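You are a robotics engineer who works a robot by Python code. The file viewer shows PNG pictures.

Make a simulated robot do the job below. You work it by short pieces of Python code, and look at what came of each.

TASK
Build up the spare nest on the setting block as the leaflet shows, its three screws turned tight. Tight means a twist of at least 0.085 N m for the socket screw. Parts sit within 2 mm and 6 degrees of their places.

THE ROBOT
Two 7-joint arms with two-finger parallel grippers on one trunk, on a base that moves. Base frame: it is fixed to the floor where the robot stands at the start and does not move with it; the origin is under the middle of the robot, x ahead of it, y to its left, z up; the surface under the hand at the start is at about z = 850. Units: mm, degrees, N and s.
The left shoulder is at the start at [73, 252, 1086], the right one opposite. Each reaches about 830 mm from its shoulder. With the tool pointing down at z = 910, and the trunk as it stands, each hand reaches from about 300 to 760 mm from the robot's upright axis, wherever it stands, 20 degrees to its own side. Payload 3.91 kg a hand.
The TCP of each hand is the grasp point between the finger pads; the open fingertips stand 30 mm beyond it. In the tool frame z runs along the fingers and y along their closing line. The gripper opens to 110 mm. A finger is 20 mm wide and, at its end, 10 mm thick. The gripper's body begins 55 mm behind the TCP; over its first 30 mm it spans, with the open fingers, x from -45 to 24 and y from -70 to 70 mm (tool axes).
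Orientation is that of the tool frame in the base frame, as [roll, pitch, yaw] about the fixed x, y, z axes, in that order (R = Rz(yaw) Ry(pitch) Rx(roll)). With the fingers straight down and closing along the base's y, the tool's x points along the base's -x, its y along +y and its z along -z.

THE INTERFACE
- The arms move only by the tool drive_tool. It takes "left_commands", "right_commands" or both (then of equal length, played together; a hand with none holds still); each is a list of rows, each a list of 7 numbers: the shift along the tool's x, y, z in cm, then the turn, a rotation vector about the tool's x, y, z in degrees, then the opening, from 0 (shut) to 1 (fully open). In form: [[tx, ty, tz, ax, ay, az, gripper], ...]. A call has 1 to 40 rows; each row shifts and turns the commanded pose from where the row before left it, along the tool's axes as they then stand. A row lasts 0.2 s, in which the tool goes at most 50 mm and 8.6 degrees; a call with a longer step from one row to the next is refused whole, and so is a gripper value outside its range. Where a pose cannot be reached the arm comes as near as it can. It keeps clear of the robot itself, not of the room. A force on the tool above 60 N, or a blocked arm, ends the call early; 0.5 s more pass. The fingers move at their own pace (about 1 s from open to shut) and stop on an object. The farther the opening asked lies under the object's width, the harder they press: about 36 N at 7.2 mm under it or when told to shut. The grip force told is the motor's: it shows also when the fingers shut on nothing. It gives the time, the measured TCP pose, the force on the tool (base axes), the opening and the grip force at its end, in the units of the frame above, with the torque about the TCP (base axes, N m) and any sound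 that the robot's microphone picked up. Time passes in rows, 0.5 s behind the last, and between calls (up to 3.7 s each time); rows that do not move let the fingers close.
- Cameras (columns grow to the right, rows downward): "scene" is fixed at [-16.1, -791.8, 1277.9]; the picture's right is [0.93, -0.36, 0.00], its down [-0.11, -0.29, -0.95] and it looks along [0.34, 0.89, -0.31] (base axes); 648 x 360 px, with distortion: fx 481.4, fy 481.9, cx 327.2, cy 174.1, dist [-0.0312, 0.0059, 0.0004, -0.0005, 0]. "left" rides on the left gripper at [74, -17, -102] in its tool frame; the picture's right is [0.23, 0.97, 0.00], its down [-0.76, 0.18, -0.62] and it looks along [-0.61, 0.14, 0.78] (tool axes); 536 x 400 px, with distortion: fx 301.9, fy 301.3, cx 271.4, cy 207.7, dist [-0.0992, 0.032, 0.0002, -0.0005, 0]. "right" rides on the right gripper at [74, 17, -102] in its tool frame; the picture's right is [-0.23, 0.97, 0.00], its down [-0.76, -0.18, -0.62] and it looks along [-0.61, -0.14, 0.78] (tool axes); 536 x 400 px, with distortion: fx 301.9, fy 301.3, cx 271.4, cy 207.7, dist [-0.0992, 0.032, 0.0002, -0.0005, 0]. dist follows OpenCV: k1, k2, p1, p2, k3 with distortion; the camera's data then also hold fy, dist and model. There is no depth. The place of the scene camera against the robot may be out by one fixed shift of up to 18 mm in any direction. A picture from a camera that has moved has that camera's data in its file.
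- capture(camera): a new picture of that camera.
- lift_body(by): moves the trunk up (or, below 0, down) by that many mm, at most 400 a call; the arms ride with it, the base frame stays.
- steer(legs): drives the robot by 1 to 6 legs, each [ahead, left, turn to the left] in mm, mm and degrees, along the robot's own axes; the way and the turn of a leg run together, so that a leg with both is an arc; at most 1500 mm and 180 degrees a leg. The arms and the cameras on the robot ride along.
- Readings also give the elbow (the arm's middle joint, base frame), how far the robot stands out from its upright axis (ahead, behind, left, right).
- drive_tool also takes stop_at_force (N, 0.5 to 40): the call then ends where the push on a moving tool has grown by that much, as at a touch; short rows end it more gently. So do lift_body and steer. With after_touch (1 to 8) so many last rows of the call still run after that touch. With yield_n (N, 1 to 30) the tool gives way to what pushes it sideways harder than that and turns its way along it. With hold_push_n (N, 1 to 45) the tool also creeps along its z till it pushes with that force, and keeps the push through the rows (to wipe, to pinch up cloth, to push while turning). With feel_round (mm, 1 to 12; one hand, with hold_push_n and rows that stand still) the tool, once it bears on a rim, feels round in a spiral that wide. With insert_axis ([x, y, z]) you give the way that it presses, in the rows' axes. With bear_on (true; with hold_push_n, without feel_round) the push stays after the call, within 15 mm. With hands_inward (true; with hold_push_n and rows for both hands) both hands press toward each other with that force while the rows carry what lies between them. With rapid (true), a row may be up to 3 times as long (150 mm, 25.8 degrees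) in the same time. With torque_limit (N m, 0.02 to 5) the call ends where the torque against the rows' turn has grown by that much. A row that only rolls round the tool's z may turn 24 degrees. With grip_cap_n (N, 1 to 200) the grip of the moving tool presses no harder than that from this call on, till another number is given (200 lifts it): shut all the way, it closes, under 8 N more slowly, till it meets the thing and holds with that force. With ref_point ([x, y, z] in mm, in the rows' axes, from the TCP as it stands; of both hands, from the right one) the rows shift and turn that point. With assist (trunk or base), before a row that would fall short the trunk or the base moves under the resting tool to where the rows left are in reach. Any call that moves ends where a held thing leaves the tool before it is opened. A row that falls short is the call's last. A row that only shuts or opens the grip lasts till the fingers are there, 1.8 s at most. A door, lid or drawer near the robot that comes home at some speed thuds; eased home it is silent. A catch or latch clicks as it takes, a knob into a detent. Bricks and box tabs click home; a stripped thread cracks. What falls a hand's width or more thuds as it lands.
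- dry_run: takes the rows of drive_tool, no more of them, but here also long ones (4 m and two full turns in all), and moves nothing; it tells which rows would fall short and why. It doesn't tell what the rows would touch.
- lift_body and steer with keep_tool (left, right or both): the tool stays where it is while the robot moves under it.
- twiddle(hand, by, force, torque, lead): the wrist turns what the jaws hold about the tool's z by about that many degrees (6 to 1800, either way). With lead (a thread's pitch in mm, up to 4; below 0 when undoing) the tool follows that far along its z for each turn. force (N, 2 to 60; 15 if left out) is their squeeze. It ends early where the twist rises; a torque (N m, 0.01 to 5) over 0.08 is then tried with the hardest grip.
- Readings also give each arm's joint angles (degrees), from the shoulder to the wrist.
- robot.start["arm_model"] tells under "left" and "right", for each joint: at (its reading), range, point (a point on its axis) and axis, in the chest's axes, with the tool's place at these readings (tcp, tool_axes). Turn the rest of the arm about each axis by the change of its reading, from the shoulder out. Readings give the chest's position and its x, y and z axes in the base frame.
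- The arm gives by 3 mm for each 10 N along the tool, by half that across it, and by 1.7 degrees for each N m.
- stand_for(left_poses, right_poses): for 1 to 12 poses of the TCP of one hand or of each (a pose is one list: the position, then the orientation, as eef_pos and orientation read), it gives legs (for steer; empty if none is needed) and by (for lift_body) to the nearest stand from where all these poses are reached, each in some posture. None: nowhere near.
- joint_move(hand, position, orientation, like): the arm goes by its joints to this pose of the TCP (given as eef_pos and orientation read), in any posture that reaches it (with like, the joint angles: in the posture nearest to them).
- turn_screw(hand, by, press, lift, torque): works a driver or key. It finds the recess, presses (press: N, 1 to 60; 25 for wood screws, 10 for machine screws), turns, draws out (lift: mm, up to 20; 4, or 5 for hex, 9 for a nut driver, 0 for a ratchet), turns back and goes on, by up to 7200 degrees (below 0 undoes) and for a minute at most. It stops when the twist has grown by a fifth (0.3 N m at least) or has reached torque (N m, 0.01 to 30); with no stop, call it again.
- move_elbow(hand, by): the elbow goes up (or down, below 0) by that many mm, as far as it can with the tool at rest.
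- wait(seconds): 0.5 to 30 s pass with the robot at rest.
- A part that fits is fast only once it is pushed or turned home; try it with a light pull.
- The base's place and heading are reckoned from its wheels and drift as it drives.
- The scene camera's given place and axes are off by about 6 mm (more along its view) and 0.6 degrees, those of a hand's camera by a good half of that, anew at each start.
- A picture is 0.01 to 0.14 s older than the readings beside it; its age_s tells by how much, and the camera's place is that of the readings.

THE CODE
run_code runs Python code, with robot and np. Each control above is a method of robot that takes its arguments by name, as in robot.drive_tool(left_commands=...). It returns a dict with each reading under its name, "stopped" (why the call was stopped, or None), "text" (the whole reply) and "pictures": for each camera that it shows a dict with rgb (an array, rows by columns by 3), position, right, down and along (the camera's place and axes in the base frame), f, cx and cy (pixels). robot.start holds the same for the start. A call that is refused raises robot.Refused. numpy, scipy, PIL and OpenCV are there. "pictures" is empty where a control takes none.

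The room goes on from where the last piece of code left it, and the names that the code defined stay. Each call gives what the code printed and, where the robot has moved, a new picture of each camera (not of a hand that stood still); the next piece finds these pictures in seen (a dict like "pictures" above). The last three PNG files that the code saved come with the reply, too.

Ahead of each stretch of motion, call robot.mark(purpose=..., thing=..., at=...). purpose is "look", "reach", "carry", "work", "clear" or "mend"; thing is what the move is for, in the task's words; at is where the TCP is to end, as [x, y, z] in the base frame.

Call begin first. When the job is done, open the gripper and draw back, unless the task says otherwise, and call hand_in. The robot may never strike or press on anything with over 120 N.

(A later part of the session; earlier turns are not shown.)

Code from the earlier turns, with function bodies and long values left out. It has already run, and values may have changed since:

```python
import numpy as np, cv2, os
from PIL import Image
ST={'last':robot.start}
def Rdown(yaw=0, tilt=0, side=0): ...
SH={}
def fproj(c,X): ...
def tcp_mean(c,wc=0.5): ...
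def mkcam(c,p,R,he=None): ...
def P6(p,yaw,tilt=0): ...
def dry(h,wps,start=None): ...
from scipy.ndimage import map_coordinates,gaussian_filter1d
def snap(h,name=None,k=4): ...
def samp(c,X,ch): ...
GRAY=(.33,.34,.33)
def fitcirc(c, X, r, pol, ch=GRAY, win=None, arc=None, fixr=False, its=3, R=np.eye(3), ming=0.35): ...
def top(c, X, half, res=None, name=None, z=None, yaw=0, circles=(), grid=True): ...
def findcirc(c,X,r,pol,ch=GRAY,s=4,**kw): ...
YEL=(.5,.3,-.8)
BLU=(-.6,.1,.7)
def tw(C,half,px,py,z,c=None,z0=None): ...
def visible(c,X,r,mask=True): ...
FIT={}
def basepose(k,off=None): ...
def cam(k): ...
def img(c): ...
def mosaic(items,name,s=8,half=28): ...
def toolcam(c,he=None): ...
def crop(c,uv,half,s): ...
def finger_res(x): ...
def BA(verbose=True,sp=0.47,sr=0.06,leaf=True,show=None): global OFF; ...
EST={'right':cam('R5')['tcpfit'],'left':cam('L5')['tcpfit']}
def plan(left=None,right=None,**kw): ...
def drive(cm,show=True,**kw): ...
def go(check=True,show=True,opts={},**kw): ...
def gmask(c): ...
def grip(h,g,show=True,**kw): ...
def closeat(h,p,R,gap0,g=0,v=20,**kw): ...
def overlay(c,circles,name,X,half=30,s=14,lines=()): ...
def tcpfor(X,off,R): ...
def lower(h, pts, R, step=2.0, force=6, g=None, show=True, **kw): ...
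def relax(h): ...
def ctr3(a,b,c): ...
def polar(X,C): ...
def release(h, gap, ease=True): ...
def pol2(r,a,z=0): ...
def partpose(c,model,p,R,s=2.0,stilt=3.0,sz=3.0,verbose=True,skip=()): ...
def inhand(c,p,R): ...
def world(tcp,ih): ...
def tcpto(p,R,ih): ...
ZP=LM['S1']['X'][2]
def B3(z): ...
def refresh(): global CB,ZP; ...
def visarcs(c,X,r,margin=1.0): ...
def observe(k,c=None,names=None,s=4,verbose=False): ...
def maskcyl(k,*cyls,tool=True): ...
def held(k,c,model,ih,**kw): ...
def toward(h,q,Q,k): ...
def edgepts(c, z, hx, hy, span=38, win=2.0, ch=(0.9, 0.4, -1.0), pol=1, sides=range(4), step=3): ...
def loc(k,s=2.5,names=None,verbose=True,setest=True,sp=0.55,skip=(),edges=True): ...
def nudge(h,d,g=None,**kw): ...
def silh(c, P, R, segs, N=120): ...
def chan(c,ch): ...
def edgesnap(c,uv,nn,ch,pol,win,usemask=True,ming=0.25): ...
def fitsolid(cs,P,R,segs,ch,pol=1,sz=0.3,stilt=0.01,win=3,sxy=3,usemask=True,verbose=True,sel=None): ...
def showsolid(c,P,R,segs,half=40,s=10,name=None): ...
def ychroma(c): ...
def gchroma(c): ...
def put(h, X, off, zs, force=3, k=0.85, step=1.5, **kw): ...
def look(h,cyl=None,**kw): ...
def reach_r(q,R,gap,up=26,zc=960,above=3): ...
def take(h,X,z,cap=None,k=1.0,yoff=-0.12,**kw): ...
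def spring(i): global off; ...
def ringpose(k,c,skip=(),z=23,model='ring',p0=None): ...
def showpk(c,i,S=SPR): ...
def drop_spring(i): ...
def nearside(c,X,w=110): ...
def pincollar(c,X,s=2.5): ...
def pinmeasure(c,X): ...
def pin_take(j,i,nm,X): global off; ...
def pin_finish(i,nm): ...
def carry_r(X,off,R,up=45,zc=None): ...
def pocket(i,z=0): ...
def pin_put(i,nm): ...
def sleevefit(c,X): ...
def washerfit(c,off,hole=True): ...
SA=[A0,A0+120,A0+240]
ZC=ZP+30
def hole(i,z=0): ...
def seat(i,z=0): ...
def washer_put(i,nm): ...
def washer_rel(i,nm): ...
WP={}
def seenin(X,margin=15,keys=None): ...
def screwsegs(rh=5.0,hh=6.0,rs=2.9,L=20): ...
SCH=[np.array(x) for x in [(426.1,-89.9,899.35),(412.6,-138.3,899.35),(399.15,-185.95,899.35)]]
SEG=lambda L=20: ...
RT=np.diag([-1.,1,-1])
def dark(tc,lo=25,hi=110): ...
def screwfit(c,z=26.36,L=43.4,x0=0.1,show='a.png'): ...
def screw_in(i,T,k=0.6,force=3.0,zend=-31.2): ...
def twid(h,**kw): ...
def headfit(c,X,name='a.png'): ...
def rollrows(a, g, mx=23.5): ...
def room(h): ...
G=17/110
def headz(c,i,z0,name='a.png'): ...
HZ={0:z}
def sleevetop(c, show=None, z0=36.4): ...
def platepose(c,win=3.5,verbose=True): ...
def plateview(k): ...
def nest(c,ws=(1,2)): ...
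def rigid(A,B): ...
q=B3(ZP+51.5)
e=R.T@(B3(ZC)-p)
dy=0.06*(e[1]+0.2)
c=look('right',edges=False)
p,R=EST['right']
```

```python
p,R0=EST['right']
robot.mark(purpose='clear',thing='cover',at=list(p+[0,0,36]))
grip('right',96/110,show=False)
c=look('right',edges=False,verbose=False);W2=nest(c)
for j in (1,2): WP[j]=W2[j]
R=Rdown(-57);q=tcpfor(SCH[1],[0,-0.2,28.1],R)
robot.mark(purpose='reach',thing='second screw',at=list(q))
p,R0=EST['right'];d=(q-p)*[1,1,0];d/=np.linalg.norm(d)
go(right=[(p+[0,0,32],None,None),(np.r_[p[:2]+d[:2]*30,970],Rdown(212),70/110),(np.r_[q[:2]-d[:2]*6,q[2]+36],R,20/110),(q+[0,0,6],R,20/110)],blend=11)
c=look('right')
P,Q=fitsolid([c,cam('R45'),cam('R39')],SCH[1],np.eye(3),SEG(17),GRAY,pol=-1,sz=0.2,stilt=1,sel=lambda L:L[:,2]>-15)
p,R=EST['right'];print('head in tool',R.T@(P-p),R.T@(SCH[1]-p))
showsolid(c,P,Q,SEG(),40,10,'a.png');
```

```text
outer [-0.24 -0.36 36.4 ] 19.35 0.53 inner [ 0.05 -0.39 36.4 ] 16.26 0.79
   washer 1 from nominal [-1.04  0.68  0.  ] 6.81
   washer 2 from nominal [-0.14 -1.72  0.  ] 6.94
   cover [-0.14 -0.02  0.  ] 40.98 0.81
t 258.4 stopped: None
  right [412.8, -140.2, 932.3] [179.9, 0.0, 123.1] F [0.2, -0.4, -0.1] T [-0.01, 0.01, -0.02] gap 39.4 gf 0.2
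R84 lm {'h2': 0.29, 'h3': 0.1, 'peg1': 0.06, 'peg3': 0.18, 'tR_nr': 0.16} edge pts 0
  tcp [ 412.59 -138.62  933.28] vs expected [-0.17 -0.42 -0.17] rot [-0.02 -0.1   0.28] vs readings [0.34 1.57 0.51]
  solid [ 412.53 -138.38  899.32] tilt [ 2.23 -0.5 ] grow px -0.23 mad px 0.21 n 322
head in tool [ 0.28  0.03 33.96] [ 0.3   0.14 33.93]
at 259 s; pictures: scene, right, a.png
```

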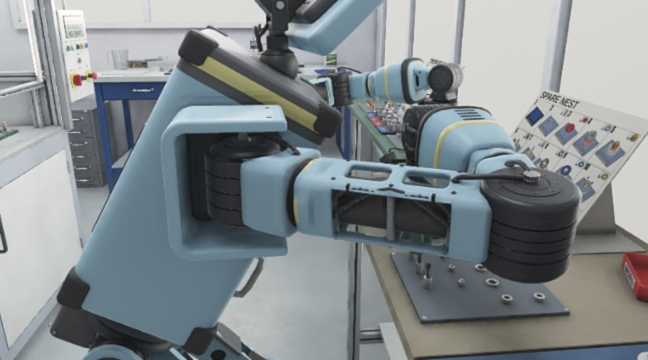

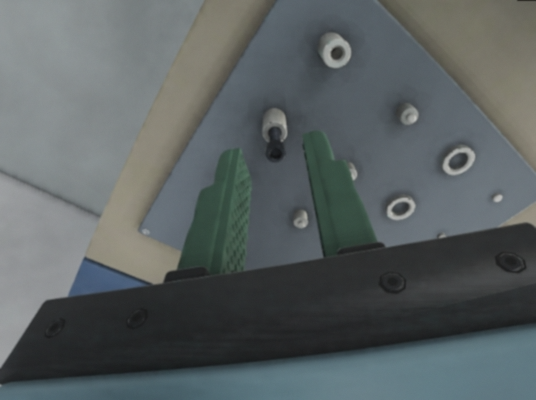

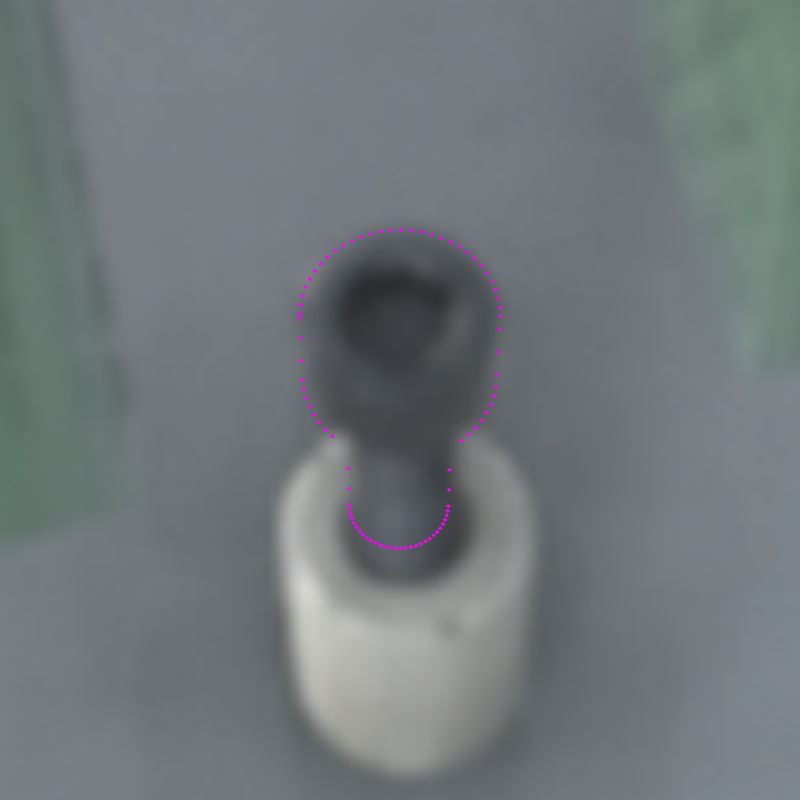

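```python
take('right',(SCH[1]+P)/2,927.3,cap=20,k=0.65,yoff=-0.2)
c=look('right');p,R=EST['right'];H=R.T@(SCH[1]-p);print('expected head in tool',H)
assert 7.5<ST['last']['right_finger_gap']<10 and 27.5<H[2]<29
off=np.array([H[0],-0.2,H[2]+43.4]);R=Rdown(45)
robot.mark(purpose='carry',thing='second screw',at=list(tcpfor(seat(1,-30),off,R)))
X=WP[1].copy();X[2]=ZC+13;q=tcpfor(X,off,R);d=(q-p)*[1,1,0];d/=np.linalg.norm(d)
go(right=[(p+[0,0,48],None,None),(np.r_[p[:2]+d[:2]*35,1004],Rdown(-42),None),(np.r_[q[:2]-d[:2]*8,1004],R,None),(q,R,None)],blend=11)
print(ST['last']['right_joint angles'])
c=look('right');P,T=screwfit(c,z=H[2],x0=H[0])
p,R=EST['right'];print('tip - washer',p+R@T-WP[1])
```

```text
t 261.0 stopped: None
  right [413.1, -137.6, 927.8] [179.9, 0.0, 123.2] F [-0.7, 1.5, 0.4] T [0.02, 0.02, 0.0] gap 8.5 gf 20.9
R85 lm {'h2': 0.09, 'h3': 0.02, 'peg2': 0.04, 'peg3': 0.11, 'tR_nr': 0.09} edge pts 0
  tcp [ 413.06 -137.98  927.64] vs expected [0.38 0.39 0.34] rot [-0.    0.03 -0.01] vs readings [ 0.31  0.19 -0.37]
expected head in tool [ 0.01 -0.58 28.29]
t 264.9 stopped: None
  right [531.2, 29.8, 992.6] [180.0, 0.1, -134.9] F [0.2, -0.3, -0.2] T [-0.03, 0.0, -0.05] gap 8.5 gf 20.3
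[128.7, 1.6, -82.8, 88.2, -82.1, 97.6, -149.7]
R86 lm {'tR_fl': 0.04, 'tL_nr': 0.03, 'b_nl': 0.12, 'b_fr': 0.1} edge pts 64
  tcp [530.76  29.59 991.89] vs expected [-0.58 -0.81 -0.28] rot [-0.01  0.01 -0.06] vs readings [ 0.02 -0.66  0.22]
  solid [ 0.   -0.28 28.29] tilt [-1.11  2.92] grow px 0.05 mad px 0.15 n 85
  head [ 0.   -0.28 28.29] tip [ 2.21  0.56 71.62]
tip - washer [-2.69 -1.84 10.99]
at 265 s; pictures: scene, right, a.png
```

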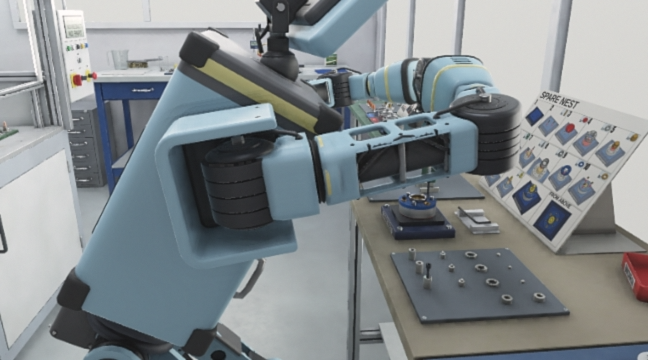

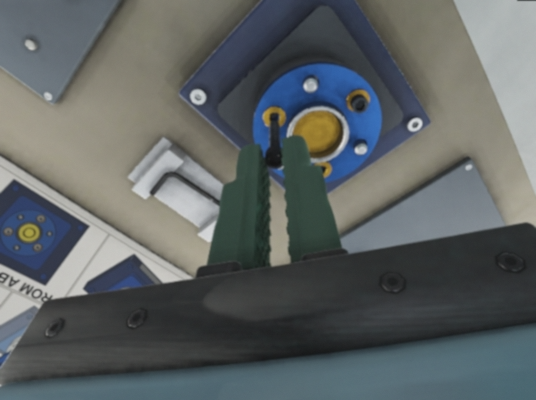

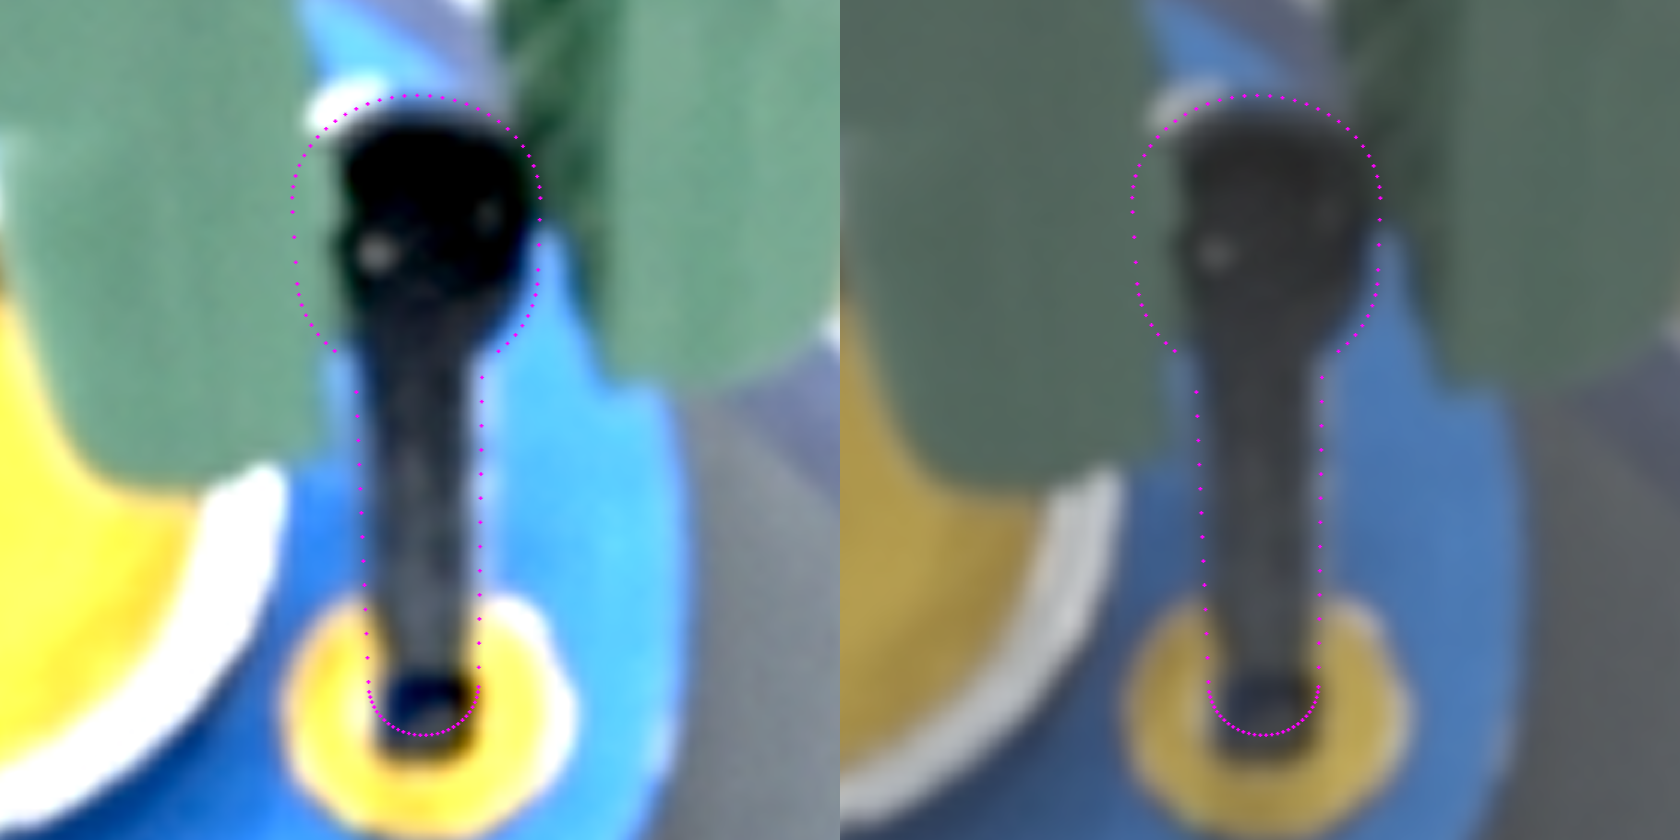

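```python
def tipprof(k,zt,y=-0.2):
    tc=toolcam(SH[k]);xs=np.arange(-4,8.01,0.5)
    P_=np.stack([xs,y+xs*17/74,0*xs+zt],1);uv=fproj(tc,P_);I=tc['img']
    v=np.stack([map_coordinates(I[...,j],[uv[:,1],uv[:,0]],order=3) for j in range(3)],1)
    print(k);print(' x',xs);print(' g',v.mean(1).round(0));print(' b-r',(v[:,2]-v[:,0]).round(0))
np.set_printoptions(linewidth=220)
tipprof('R75',69.76);tipprof('R86',71.69)
ims=[]
for k,z in (('R75',26.36),('R86',28.29)):
    tc=toolcam(SH[k]);P_=np.array([0.05,-0.25,z]);L,uv,nn,wt=silh(tc,P_,RT,SEG(43.4));ce=fproj(tc,P_+[0,0,40]);s=28
    im=crop(dark(tc,35,100),ce,15,s)
    for a in ((uv-ce+15)*s)[::2]: cv2.circle(im,(int(a[0]*8),int(a[1]*8)),12,(255,0,255),-1,cv2.LINE_AA,3)
    ims.append(im[::-1,::-1])
Image.fromarray(np.hstack(ims)).save('a.png')
```

```text
R75
 x [-4.  -3.5 -3.  -2.5 -2.  -1.5 -1.  -0.5  0.   0.5  1.   1.5  2.   2.5  3.   3.5  4.   4.5  5.   5.5  6.   6.5  7.   7.5  8. ]
 g [39. 41. 45. 49. 50. 49. 46. 44. 44. 44. 44. 43. 39. 32. 26. 27. 30. 30. 32. 49. 76. 94. 96. 90. 86.]
 b-r [  9.   9.   9.  10.  10.  11.  11.  10.   9.   8.   8.   8.   9.   9.   8.   6.   4.  -2. -12. -30. -50. -68. -80. -85. -83.]
R86
 x [-4.  -3.5 -3.  -2.5 -2.  -1.5 -1.  -0.5  0.   0.5  1.   1.5  2.   2.5  3.   3.5  4.   4.5  5.   5.5  6.   6.5  7.   7.5  8. ]
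 g [41. 42. 43. 45. 46. 46. 46. 45. 45. 44. 42. 37. 30. 26. 28. 33. 37. 39. 38. 39. 53. 75. 91. 95. 92.]
 b-r [  6.   7.   7.   7.   7.   7.   7.   6.   6.   6.   6.   7.  10.  11.  11.   9.   7.   5.  -0. -11. -29. -51. -70. -82. -86.]
at 265 s; pictures: a.png
```

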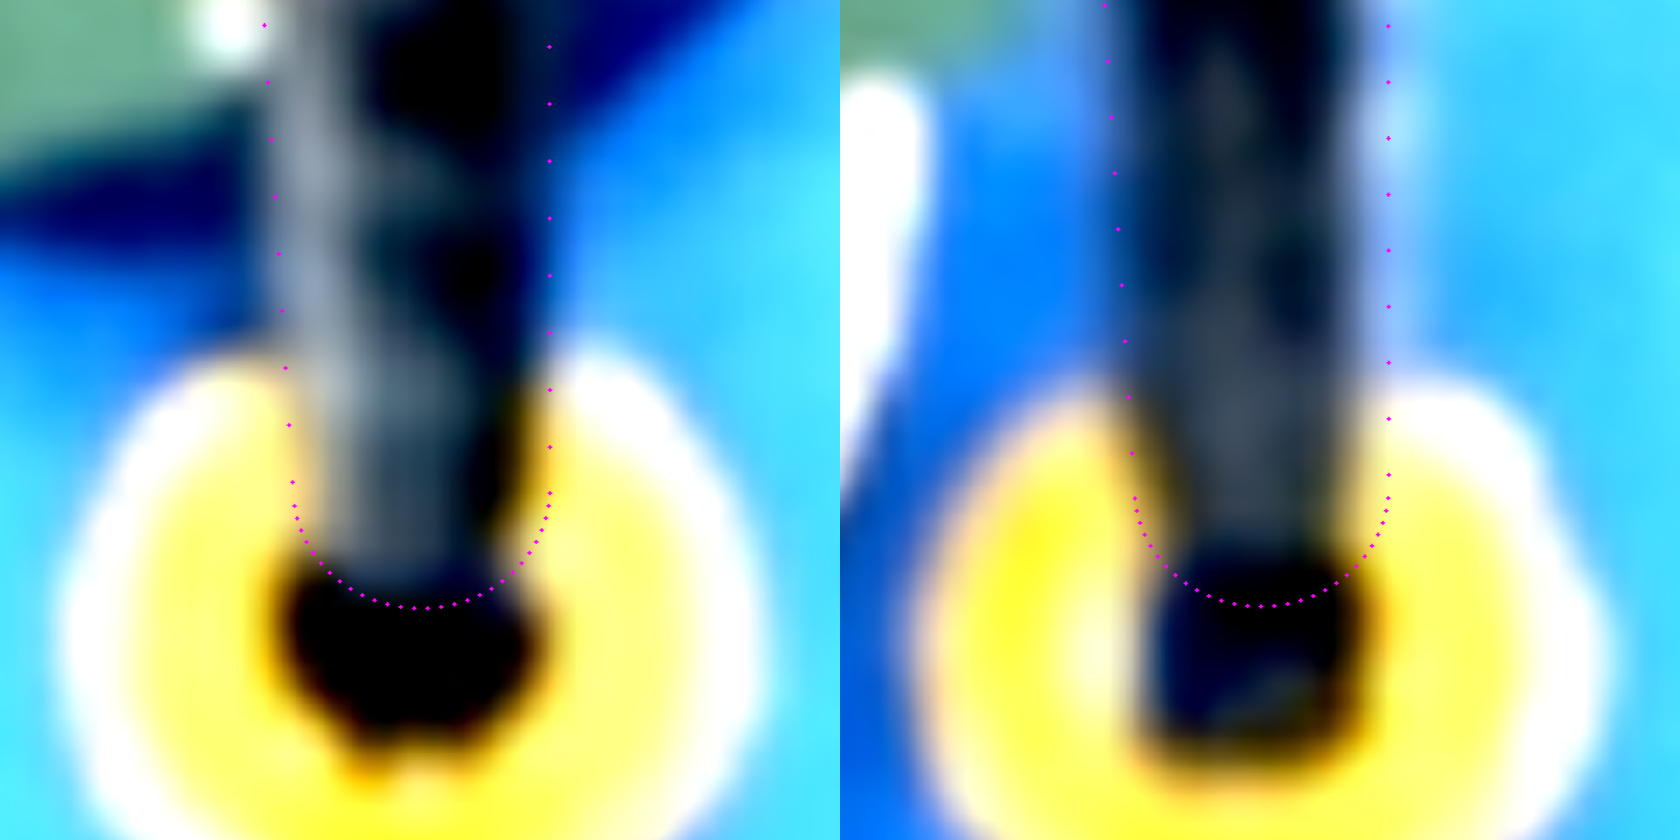

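```python
COVP=(B3(ZC),np.eye(3))
T=np.array([-0.55,-0.35,71.7]);p,R=EST['right'];print('tip - washer',p+R@T-WP[1],'tip - seat',p+R@T-seat(1))
c=screw_in(1,T)
print('tcp over plate',EST['right'][0][2]-ZP)
tc=toolcam(SH[c['name']]);im=crop(tc,fproj(tc,[0,0,40]),45,10);Image.fromarray(np.ascontiguousarray(im[::-1,::-1])).save('a.png')
```

```text
tip - washer [-0.09 -0.53 10.91] tip - seat [-1.12  0.15 12.71]
t 270.1 stopped: stopped in row 23 (right hand): the force on the tool changed by as much as was asked; the commanded pose now lies on the row's line, as far along as the tool got
  right [531.9, 29.2, 950.0] [179.9, 0.0, -135.1] F [-0.1, -0.9, 0.1] T [-0.01, 0.0, 0.01] gap 8.0 gf 17.3
   * ["stopped in row 23 (right hand): the force on the tool changed by as much as was asked; the commanded pose now lies on the row's line, as far along as the tool got"]
R87 lm {'tR_fl': 0.04, 'tL_nr': 0.08, 'b_nl': 0.15, 'b_fr': 0.08} edge pts 58
  tcp [531.81  29.2  949.1 ] vs expected [-0.09 -0.   -0.9 ] rot [-0.1  -0.06 -0.05] vs readings [ 0.11 -0.75 -0.64]
tip - seat (cover top = 0) [ -0.07  -0.27 -30.08]
tcp over plate 71.61691275024543
at 270 s; pictures: scene, right, a.png
```

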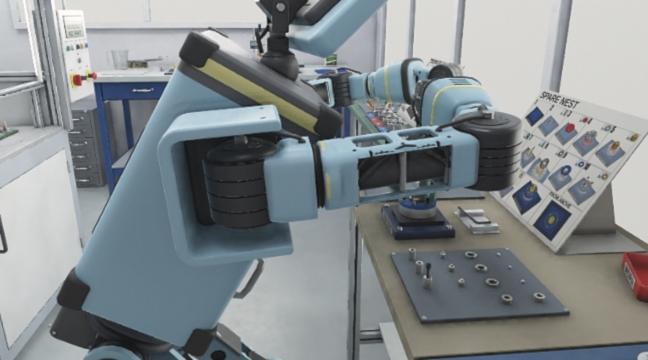

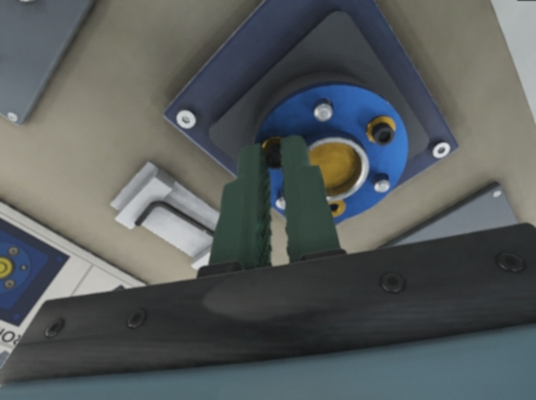

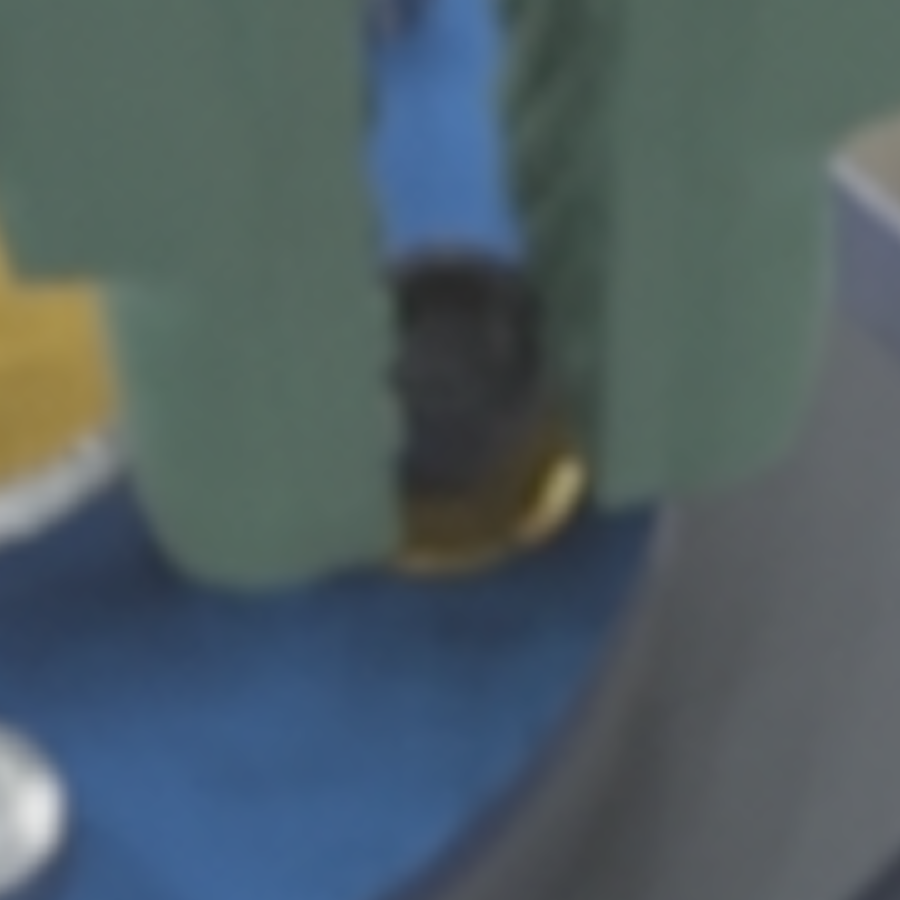

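```python
p,R=EST['right'];N=B3(ZP+71.2)+pol2(30,SA[1]);d=R.T@((N-p)*[0.75,0.75,1])/10
robot.mark(purpose='work',thing='second screw',at=list(N))
rows=[[*map(float,d),0,0,6,0]]+rollrows(294,0)+[[0,0,0,0,0,0,G]]
drive({'right_commands':rows},grip_cap_n=15,torque_limit=0.15)
print(ST['last']['right_joint angles'])
c=look('right',edges=False);print('tcp - axis',EST['right'][0]-N,'over plate',EST['right'][0][2]-ZP)
z=headz(c,1,ZP+42.3)
```

```text
t 273.6 stopped: None
  right [532.0, 29.5, 950.1] [-179.7, -0.1, -75.2] F [0.4, 0.6, 0.6] T [-0.01, 0.0, 0.02] gap 16.8 gf 0.0
[136.1, 1.8, -97.8, 89.8, -74.7, 82.9, 149.1]
R88 lm {'tL_fr': 0.11, 'b_nr': 0.1, 'b_fr': 0.17, 'b_fl': 0.26} edge pts 0
  tcp [532.35  29.25 949.07] vs expected [ 0.01 -0.23  0.39] rot [ 0.05 -0.24 -0.15] vs readings [ 0.3  -0.59 -0.01]
tcp - axis [-0.16 -0.33  0.39] over plate 71.58763906442016
head top over plate 41.62 side error [-0.08 -0.  ]
at 274 s; pictures: scene, right, a.png
```

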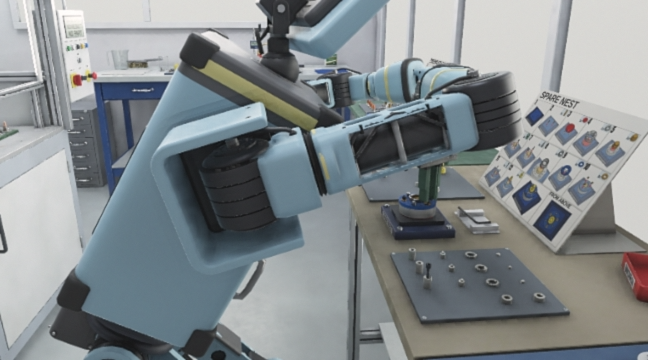

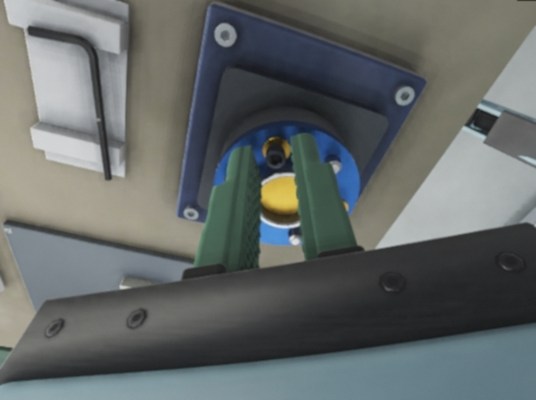

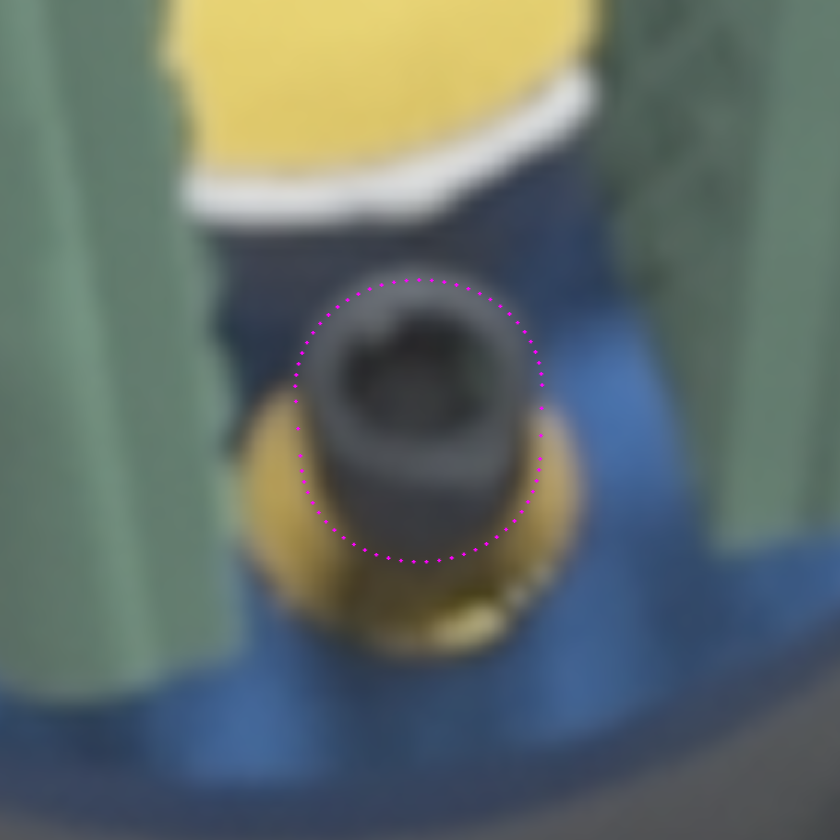

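```python
def sockz(c,i,z0):
    N=B3(z0)+pol2(30,SA[i]);f=findcirc(c,N,3.0,-1,GRAY,s=1.2,win=0.9)
    d=f['X']-c['position'];t=((N-c['position'])[:2]@d[:2])/(d[:2]@d[:2]);Y=c['position']+t*d
    print('  socket: top over plate %.2f'%(Y[2]-ZP),'side',(Y-N)[:2],'r %.2f inl %.2f'%(f['r'],f['inl']));return Y[2]-ZP
for k,i,z in (('R77',0,41.6),('R78',0,40.8),('R79',0,39.9),('R88',1,42.3)): sockz(cam(k),i,ZP+z)
def stroke(dz=0,back=303,fwd=303):
    rows=([[0,0,dz/10,0,0,-6,G]]+rollrows(6-back,G) if dz else rollrows(-back,G))+[[0,0,0,0,0,0,0]]+rollrows(fwd,0)+[[0,0,0,0,0,0,G]]
    return drive({'right_commands':rows},torque_limit=0.15)
stroke(0.45)
c=look('right',edges=False);print('tcp - axis',EST['right'][0]-N,'over plate',EST['right'][0][2]-ZP)
sockz(c,1,ZP+41.4);z=headz(c,1,ZP+41.4)
```

```text
socket: top over plate 40.54 side [-0.11 -0.21] r 2.74 inl 0.73
  socket: top over plate 40.90 side [1.51 0.28] r 3.42 inl 0.41
  socket: top over plate 42.30 side [1.48 0.24] r 2.66 inl 0.37
  socket: top over plate 42.06 side [-0.04 -0.  ] r 3.20 inl 0.92
t 280.9 stopped: None
  right [532.3, 30.7, 949.5] [179.8, 0.0, -75.3] F [0.2, -0.8, 0.5] T [-0.02, -0.02, 0.03] gap 16.7 gf 0.0
R89 lm {'tL_fr': 0.29, 'b_nr': 0.07, 'b_fr': 0.07, 'b_fl': 0.61} edge pts 0
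  tcp [533.15  29.07 948.47] vs expected [ 0.8  -0.17 -0.15] rot [-0.04  0.38  0.1 ] vs readings [ 1.21 -0.97 -0.04]
tcp - axis [ 0.64 -0.5  -0.21] over plate 70.98611945689572
  socket: top over plate 41.18 side [-0.08 -0.01] r 3.17 inl 1.00
head top over plate 40.73 side error [-0.08 -0.01]
at 281 s; pictures: scene, a.png
```

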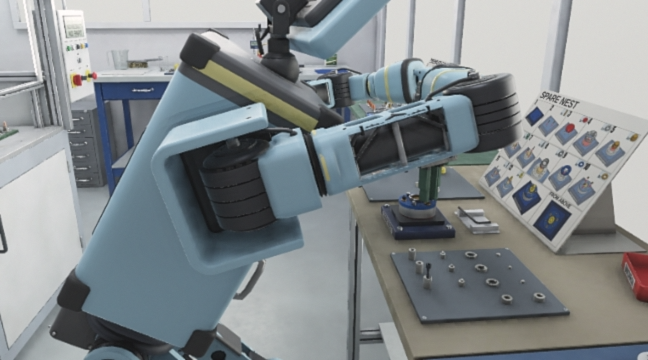

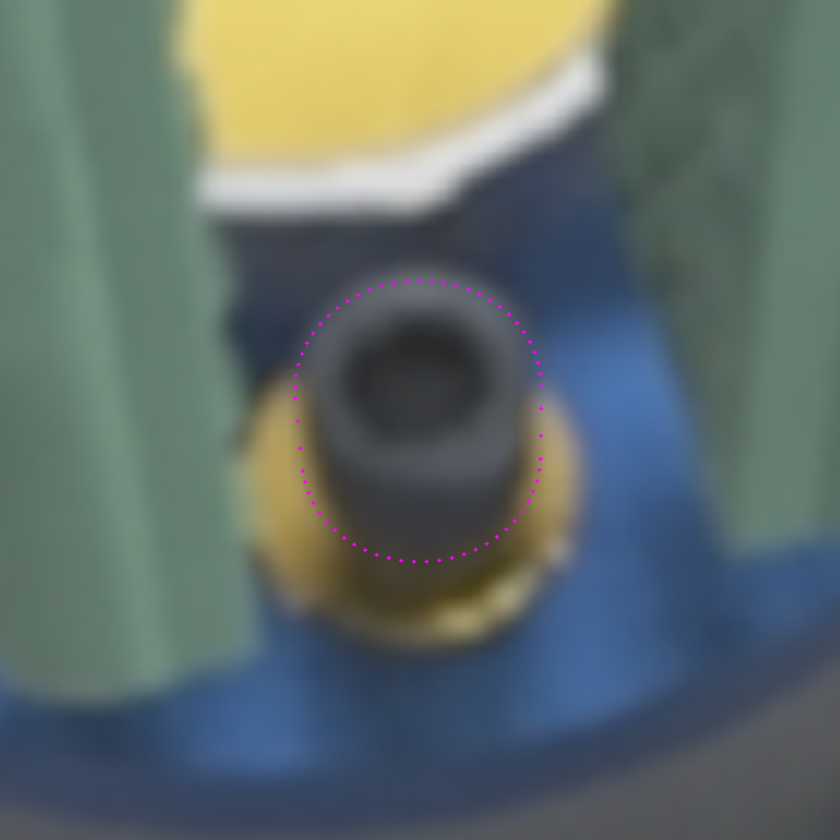

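```python
stroke(0.1)
c=look('right',edges=False);print('tcp - axis',EST['right'][0]-N,'over plate',EST['right'][0][2]-ZP)
HZ[1]=ZP+sockz(c,1,ZP+40.4)
f=findcirc(c,B3(ZC),41,1,BLU,s=2,win=1.5);print('   cover',f['X']-B3(ZC),round(f['r'],2),round(f['inl'],2))
mosaic([(cam(k),(640,35,871)) for k in ['R88']],'b.png',s=5,half=100)
```

```text
t 288.3 stopped: None
  right [532.8, 29.5, 948.4] [179.7, -0.1, -75.2] F [-0.4, -0.3, -0.2] T [0.01, 0.01, -0.02] gap 16.7 gf 0.1
R90 lm {'tL_fr': 0.17, 'b_nr': 0.08, 'b_fr': 0.05, 'b_fl': 0.44} edge pts 0
  tcp [533.84  28.96 948.41] vs expected [ 0.69 -0.12  0.04] rot [-0.12  0.    0.03] vs readings [ 1.25 -0.48 -0.07]
tcp - axis [ 1.33 -0.61 -0.28] over plate 70.92348368221803
  socket: top over plate 40.19 side [-0. -0.] r 3.21 inl 0.91
   cover [ 0.24 -0.14  0.  ] 40.89 0.49
at 288 s; pictures: scene, b.png
```

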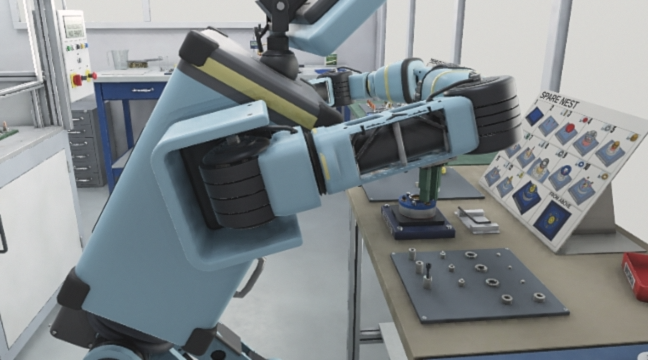

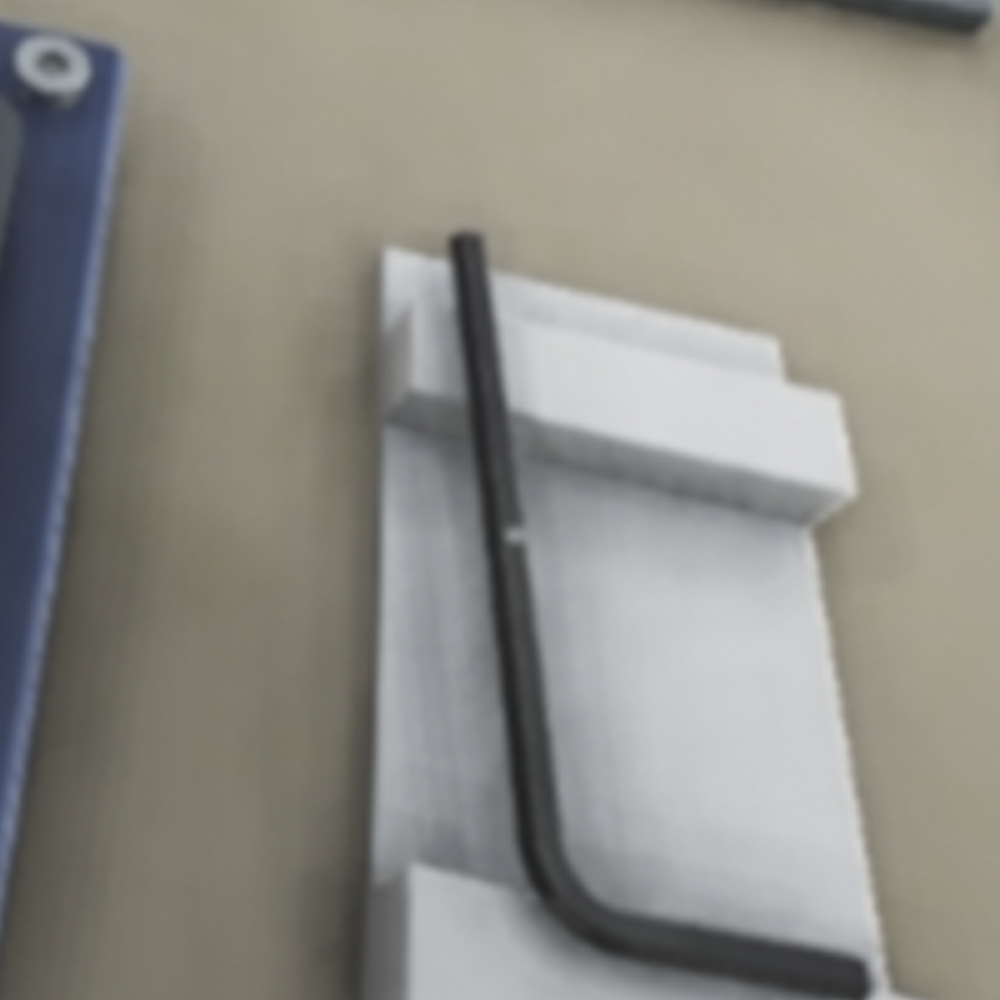

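```python
R=Rdown(-104);q=tcpfor(SCH[2],[0,-0.2,28.1],R)
robot.mark(purpose='reach',thing='third screw',at=list(q))
p,R0=EST['right'];d=(q-p)*[1,1,0];d/=np.linalg.norm(d)
go(right=[(p+[0,0,16],None,None),(np.r_[p[:2]+d[:2]*25,972],Rdown(125),20/110),(np.r_[q[:2]-d[:2]*6,q[2]+36],R,20/110),(q+[0,0,6],R,20/110)],blend=9,wv=8.3)
c=look('right')
P,Q=fitsolid([c,cam('R45'),cam('R39')],SCH[2],np.eye(3),SEG(17),GRAY,pol=-1,sz=0.2,stilt=1,sel=lambda L:L[:,2]>-15)
p,R=EST['right'];print('head in tool',R.T@(P-p),R.T@(SCH[2]-p))
showsolid(c,P,Q,SEG(),40,10,'a.png');
```

```text
t 292.9 stopped: None
  right [396.3, -185.3, 933.5] [179.9, -0.3, 76.4] F [0.6, -0.2, -0.2] T [0.04, 0.01, 0.0] gap 20.3 gf 0.2
R91 lm {'h1': 0.11, 'peg1': 0.21, 'peg2': 0.38} edge pts 0
  tcp [ 398.75 -184.61  933.02] vs expected [-0.59  1.39 -0.43] rot [ 0.27 -0.19  0.39] vs readings [1.71 0.26 0.18]
  solid [ 399.02 -186.24  899.45] tilt [-0.86  1.13] grow px -0.14 mad px 0.17 n 337
head in tool [-1.7   0.58 33.57] [-1.39  0.64 33.67]
at 293 s; pictures: scene, right, a.png
```

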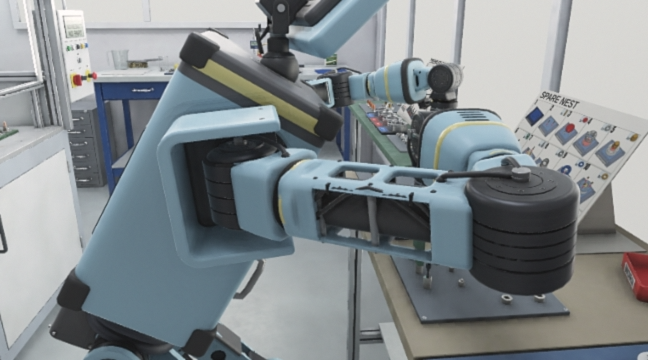

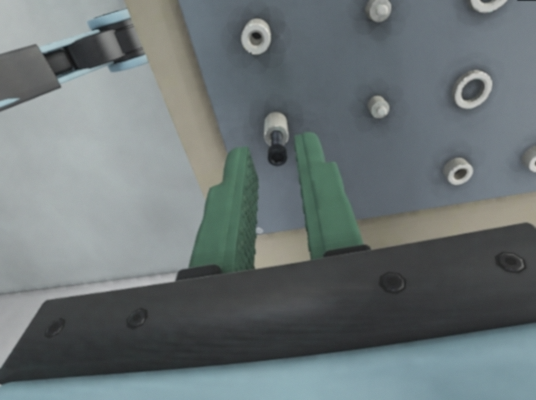

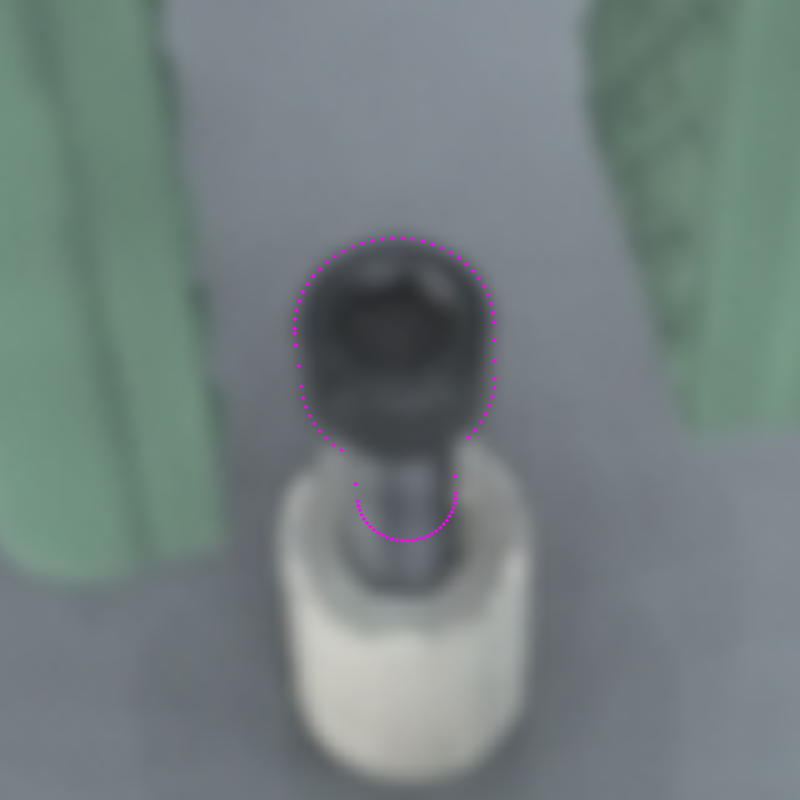

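```python
SCH[2]=np.r_[P[:2],899.35]
take('right',SCH[2],927.2,cap=20,k=0.8,yoff=-0.2)
c=look('right');p,R=EST['right'];H=R.T@(SCH[2]-p);print('expected head in tool',H)
assert 7.5<ST['last']['right_finger_gap']<10 and 27.3<H[2]<29.2
off=np.array([H[0],-0.2,H[2]+43.4]);R=Rdown(47)
robot.mark(purpose='carry',thing='third screw',at=list(tcpfor(seat(2,-30),off,R)))
X=WP[2].copy();X[2]=ZC+17;q=tcpfor(X,off,R);d=(q-p)*[1,1,0];d/=np.linalg.norm(d)
go(right=[(p+[0,0,48],None,None),(np.r_[p[:2]+d[:2]*35,1006],Rdown(-85),None),(np.r_[q[:2]-d[:2]*8,1006],R,None),(q,R,None)],blend=11,wv=8.3)
print(ST['last']['right_joint angles'])
c=look('right');P,T=screwfit(c,z=H[2],x0=H[0]);tipprof(c['name'],H[2]+43.4)
p,R=EST['right'];print('tip - washer',p+R@T-WP[2])
```

```text
t 294.3 stopped: None
  right [398.8, -185.5, 926.9] [179.9, -0.3, 76.3] F [-0.1, -0.6, 0.7] T [0.0, -0.01, 0.0] gap 9.2 gf 17.2
R92 lm {'h1': 0.09, 'peg1': 0.11, 'peg2': 0.27} edge pts 0
  tcp [ 399.74 -184.98  926.98] vs expected [ 0.62  0.97 -0.22] rot [-0.    0.03 -0.11] vs readings [0.71 0.39 0.14]
expected head in tool [-1.54 -0.45 27.62]
t 299.1 stopped: None
  right [546.4, 75.0, 996.4] [-179.7, 0.0, -133.1] F [0.6, -0.5, -0.4] T [0.01, -0.02, -0.02] gap 9.1 gf 23.6
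[129.1, -7.0, -81.4, 77.5, -83.9, 99.2, -153.5]
R93 lm {'tL_nr': 0.03, 'b_nl': 0.11, 'b_fr': 0.12} edge pts 38
  tcp [545.26  74.35 994.95] vs expected [-0.05 -2.52 -0.56] rot [-0.18 -0.15 -0.2 ] vs readings [-0.41 -0.23 -0.06]
  solid [-1.86 -0.19 27.62] tilt [0.02 1.13] grow px 0.04 mad px 0.15 n 95
  head [-1.86 -0.19 27.62] tip [-1.01 -0.2  71.01]
R93
 x [-4.  -3.5 -3.  -2.5 -2.  -1.5 -1.  -0.5  0.   0.5  1.   1.5  2.   2.5  3.   3.5  4.   4.5  5.   5.5  6.   6.5  7.   7.5  8. ]
 g [ 48.  50.  51.  52.  52.  54.  57.  58.  55.  55.  61.  67.  68.  68.  70.  76.  84.  92.  98. 101. 102. 102. 102. 102.  98.]
 b-r [  9.  10.  11.  11.  13.  15.  16.  14.   9.  -0. -11. -19. -22. -19. -14. -10. -12. -21. -36. -57. -75. -88. -93. -89. -76.]
tip - washer [-0.22 -3.14 14.65]
at 299 s; pictures: scene, right, a.png
```

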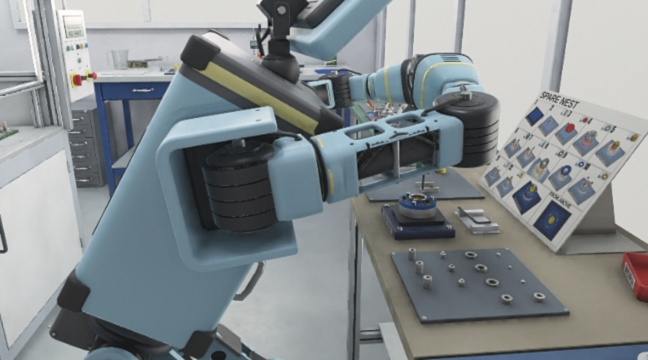

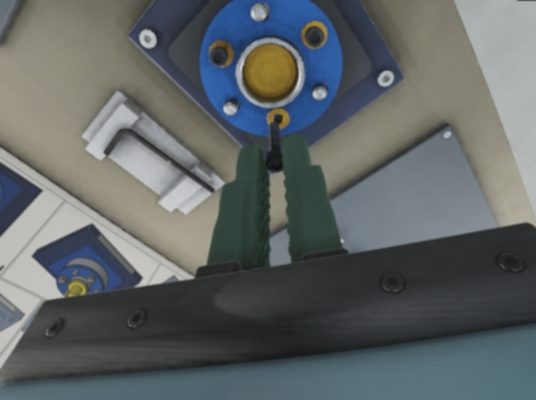

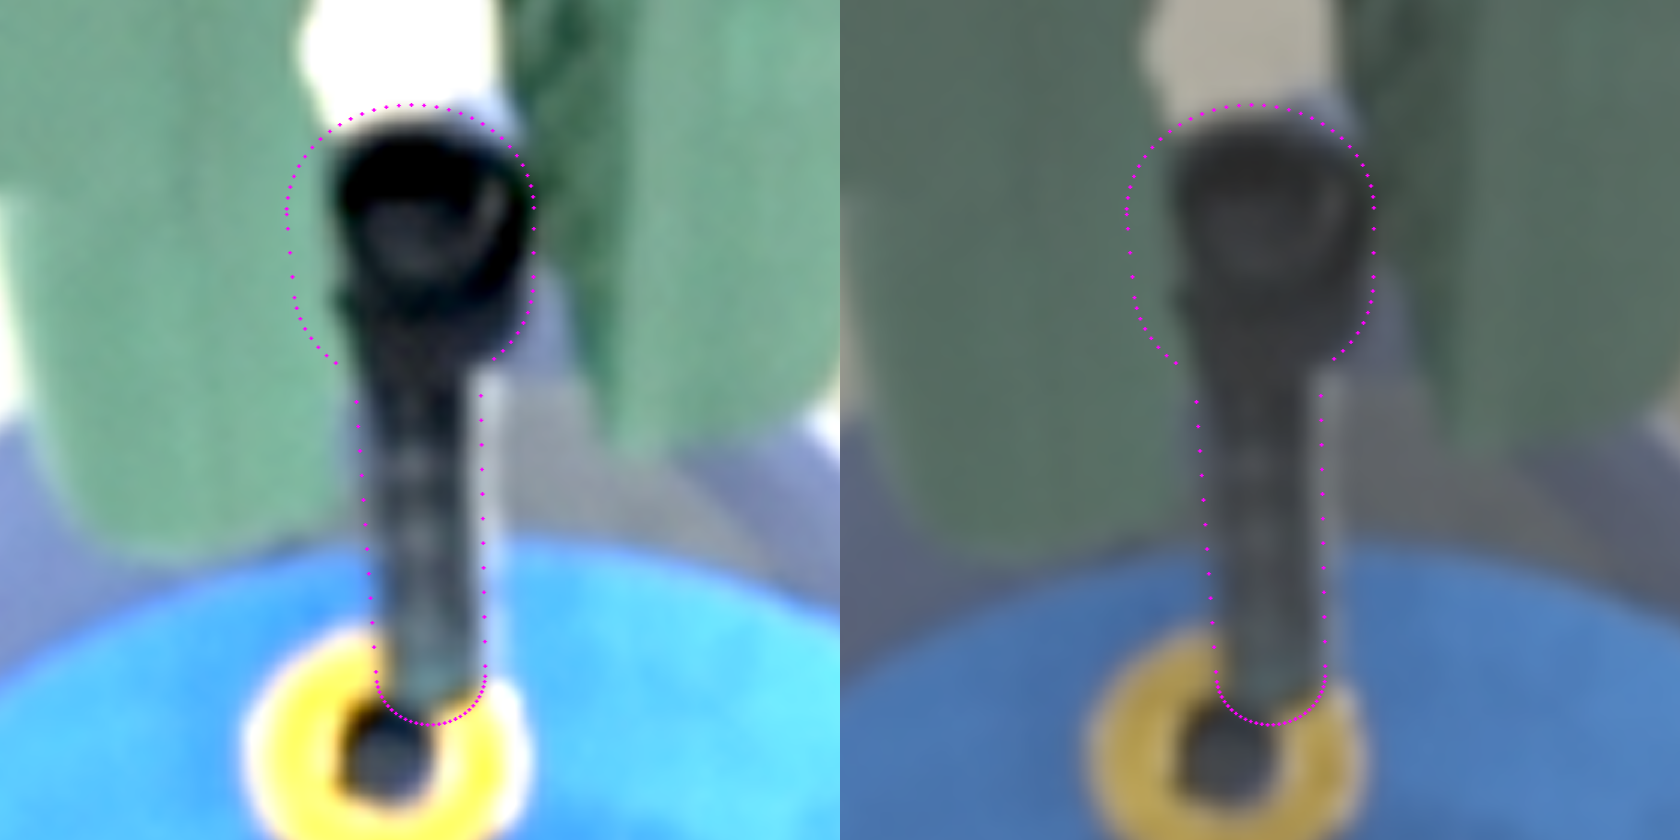

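```python
T=np.array([-1.3,-0.2,71.0])
f=findcirc(c,WP[2],6.85,1,YEL,s=1.5);g=findcirc(c,WP[2],3.4,-1,YEL,s=1.0);print(f['X']-WP[2],g['X']-WP[2],WP[2]-seat(2))
f=findcirc(c,B3(ZC),41,1,BLU,s=2,win=1.5);print('   cover',f['X']-B3(ZC),round(f['r'],2),round(f['inl'],2))
X=0.62*WP[2]+0.38*seat(2);X[2]=ZC
put('right',X,T,[10,5.5],k=0.85,step=3,force=0)
c=look('right');p,R=EST['right'];print('tip - aim',p+R@T-X)
```

```text
[0.1 0.  0. ] [-0.2  -0.23  0.  ] [-0.14 -1.72  1.8 ]
   cover [ 0.18 -0.03  0.  ] 40.86 0.78
t 300.4 stopped: None
  right [545.4, 79.2, 984.9] [180.0, -0.2, -133.3] F [0.3, 0.2, -0.1] T [-0.01, 0.05, 0.01] gap 9.1 gf 24.1
R94 lm {'tL_nr': 0.1, 'b_nl': 0.09, 'b_fr': 0.26} edge pts 36
  tcp [545.22  78.11 984.49] vs expected [-0.1   0.73  0.51] rot [ 0.06  0.31 -0.1 ] vs readings [-0.73 -0.63  0.37]
tip - aim [-0.5   0.27  6.01]
at 300 s; pictures: scene, right
```

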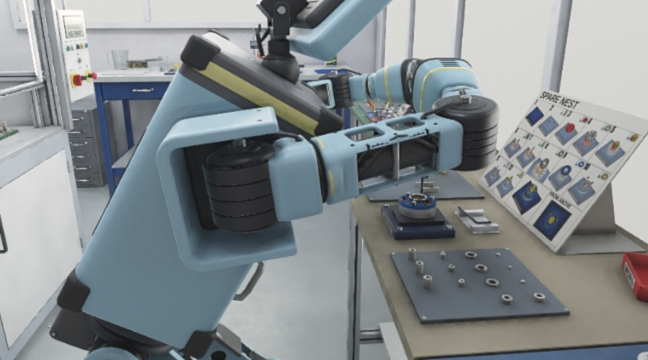

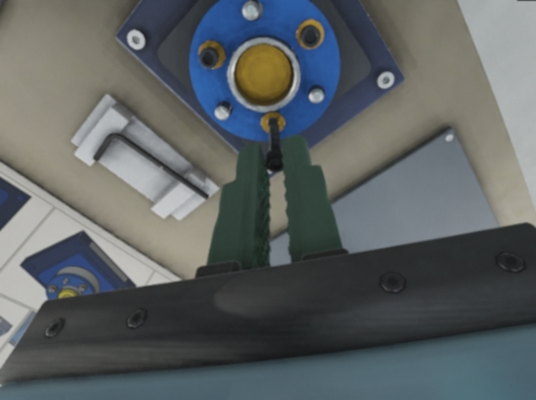

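```python
c=screw_in(2,T,k=0.7)
print('tcp over plate',EST['right'][0][2]-ZP)
tc=toolcam(SH[c['name']]);im=crop(tc,fproj(tc,[0,0,40]),45,10);Image.fromarray(np.ascontiguousarray(im[::-1,::-1])).save('a.png')
```

```text
t 305.3 stopped: stopped in row 20 (right hand): the force on the tool changed by as much as was asked; the commanded pose now lies on the row's line, as far along as the tool got
  right [545.0, 79.9, 947.3] [179.9, -0.2, -133.3] F [-3.4, 0.6, 0.0] T [0.03, 0.06, -0.02] gap 9.0 gf 23.5
   * ["stopped in row 20 (right hand): the force on the tool changed by as much as was asked; the commanded pose now lies on the row's line, as far along as the tool got"]
R95 lm {'tL_nr': 0.12, 'b_nl': 0.14, 'b_fr': 0.17} edge pts 33
  tcp [545.73  79.01 947.99] vs expected [ 0.73 -0.89  0.69] rot [ 0.04  0.01 -0.  ] vs readings [ 0.76 -0.77  0.29]
tip - seat (cover top = 0) [ -0.15   0.2  -30.5 ]
tcp over plate 70.50454056863612
at 305 s; pictures: scene, right, a.png
```

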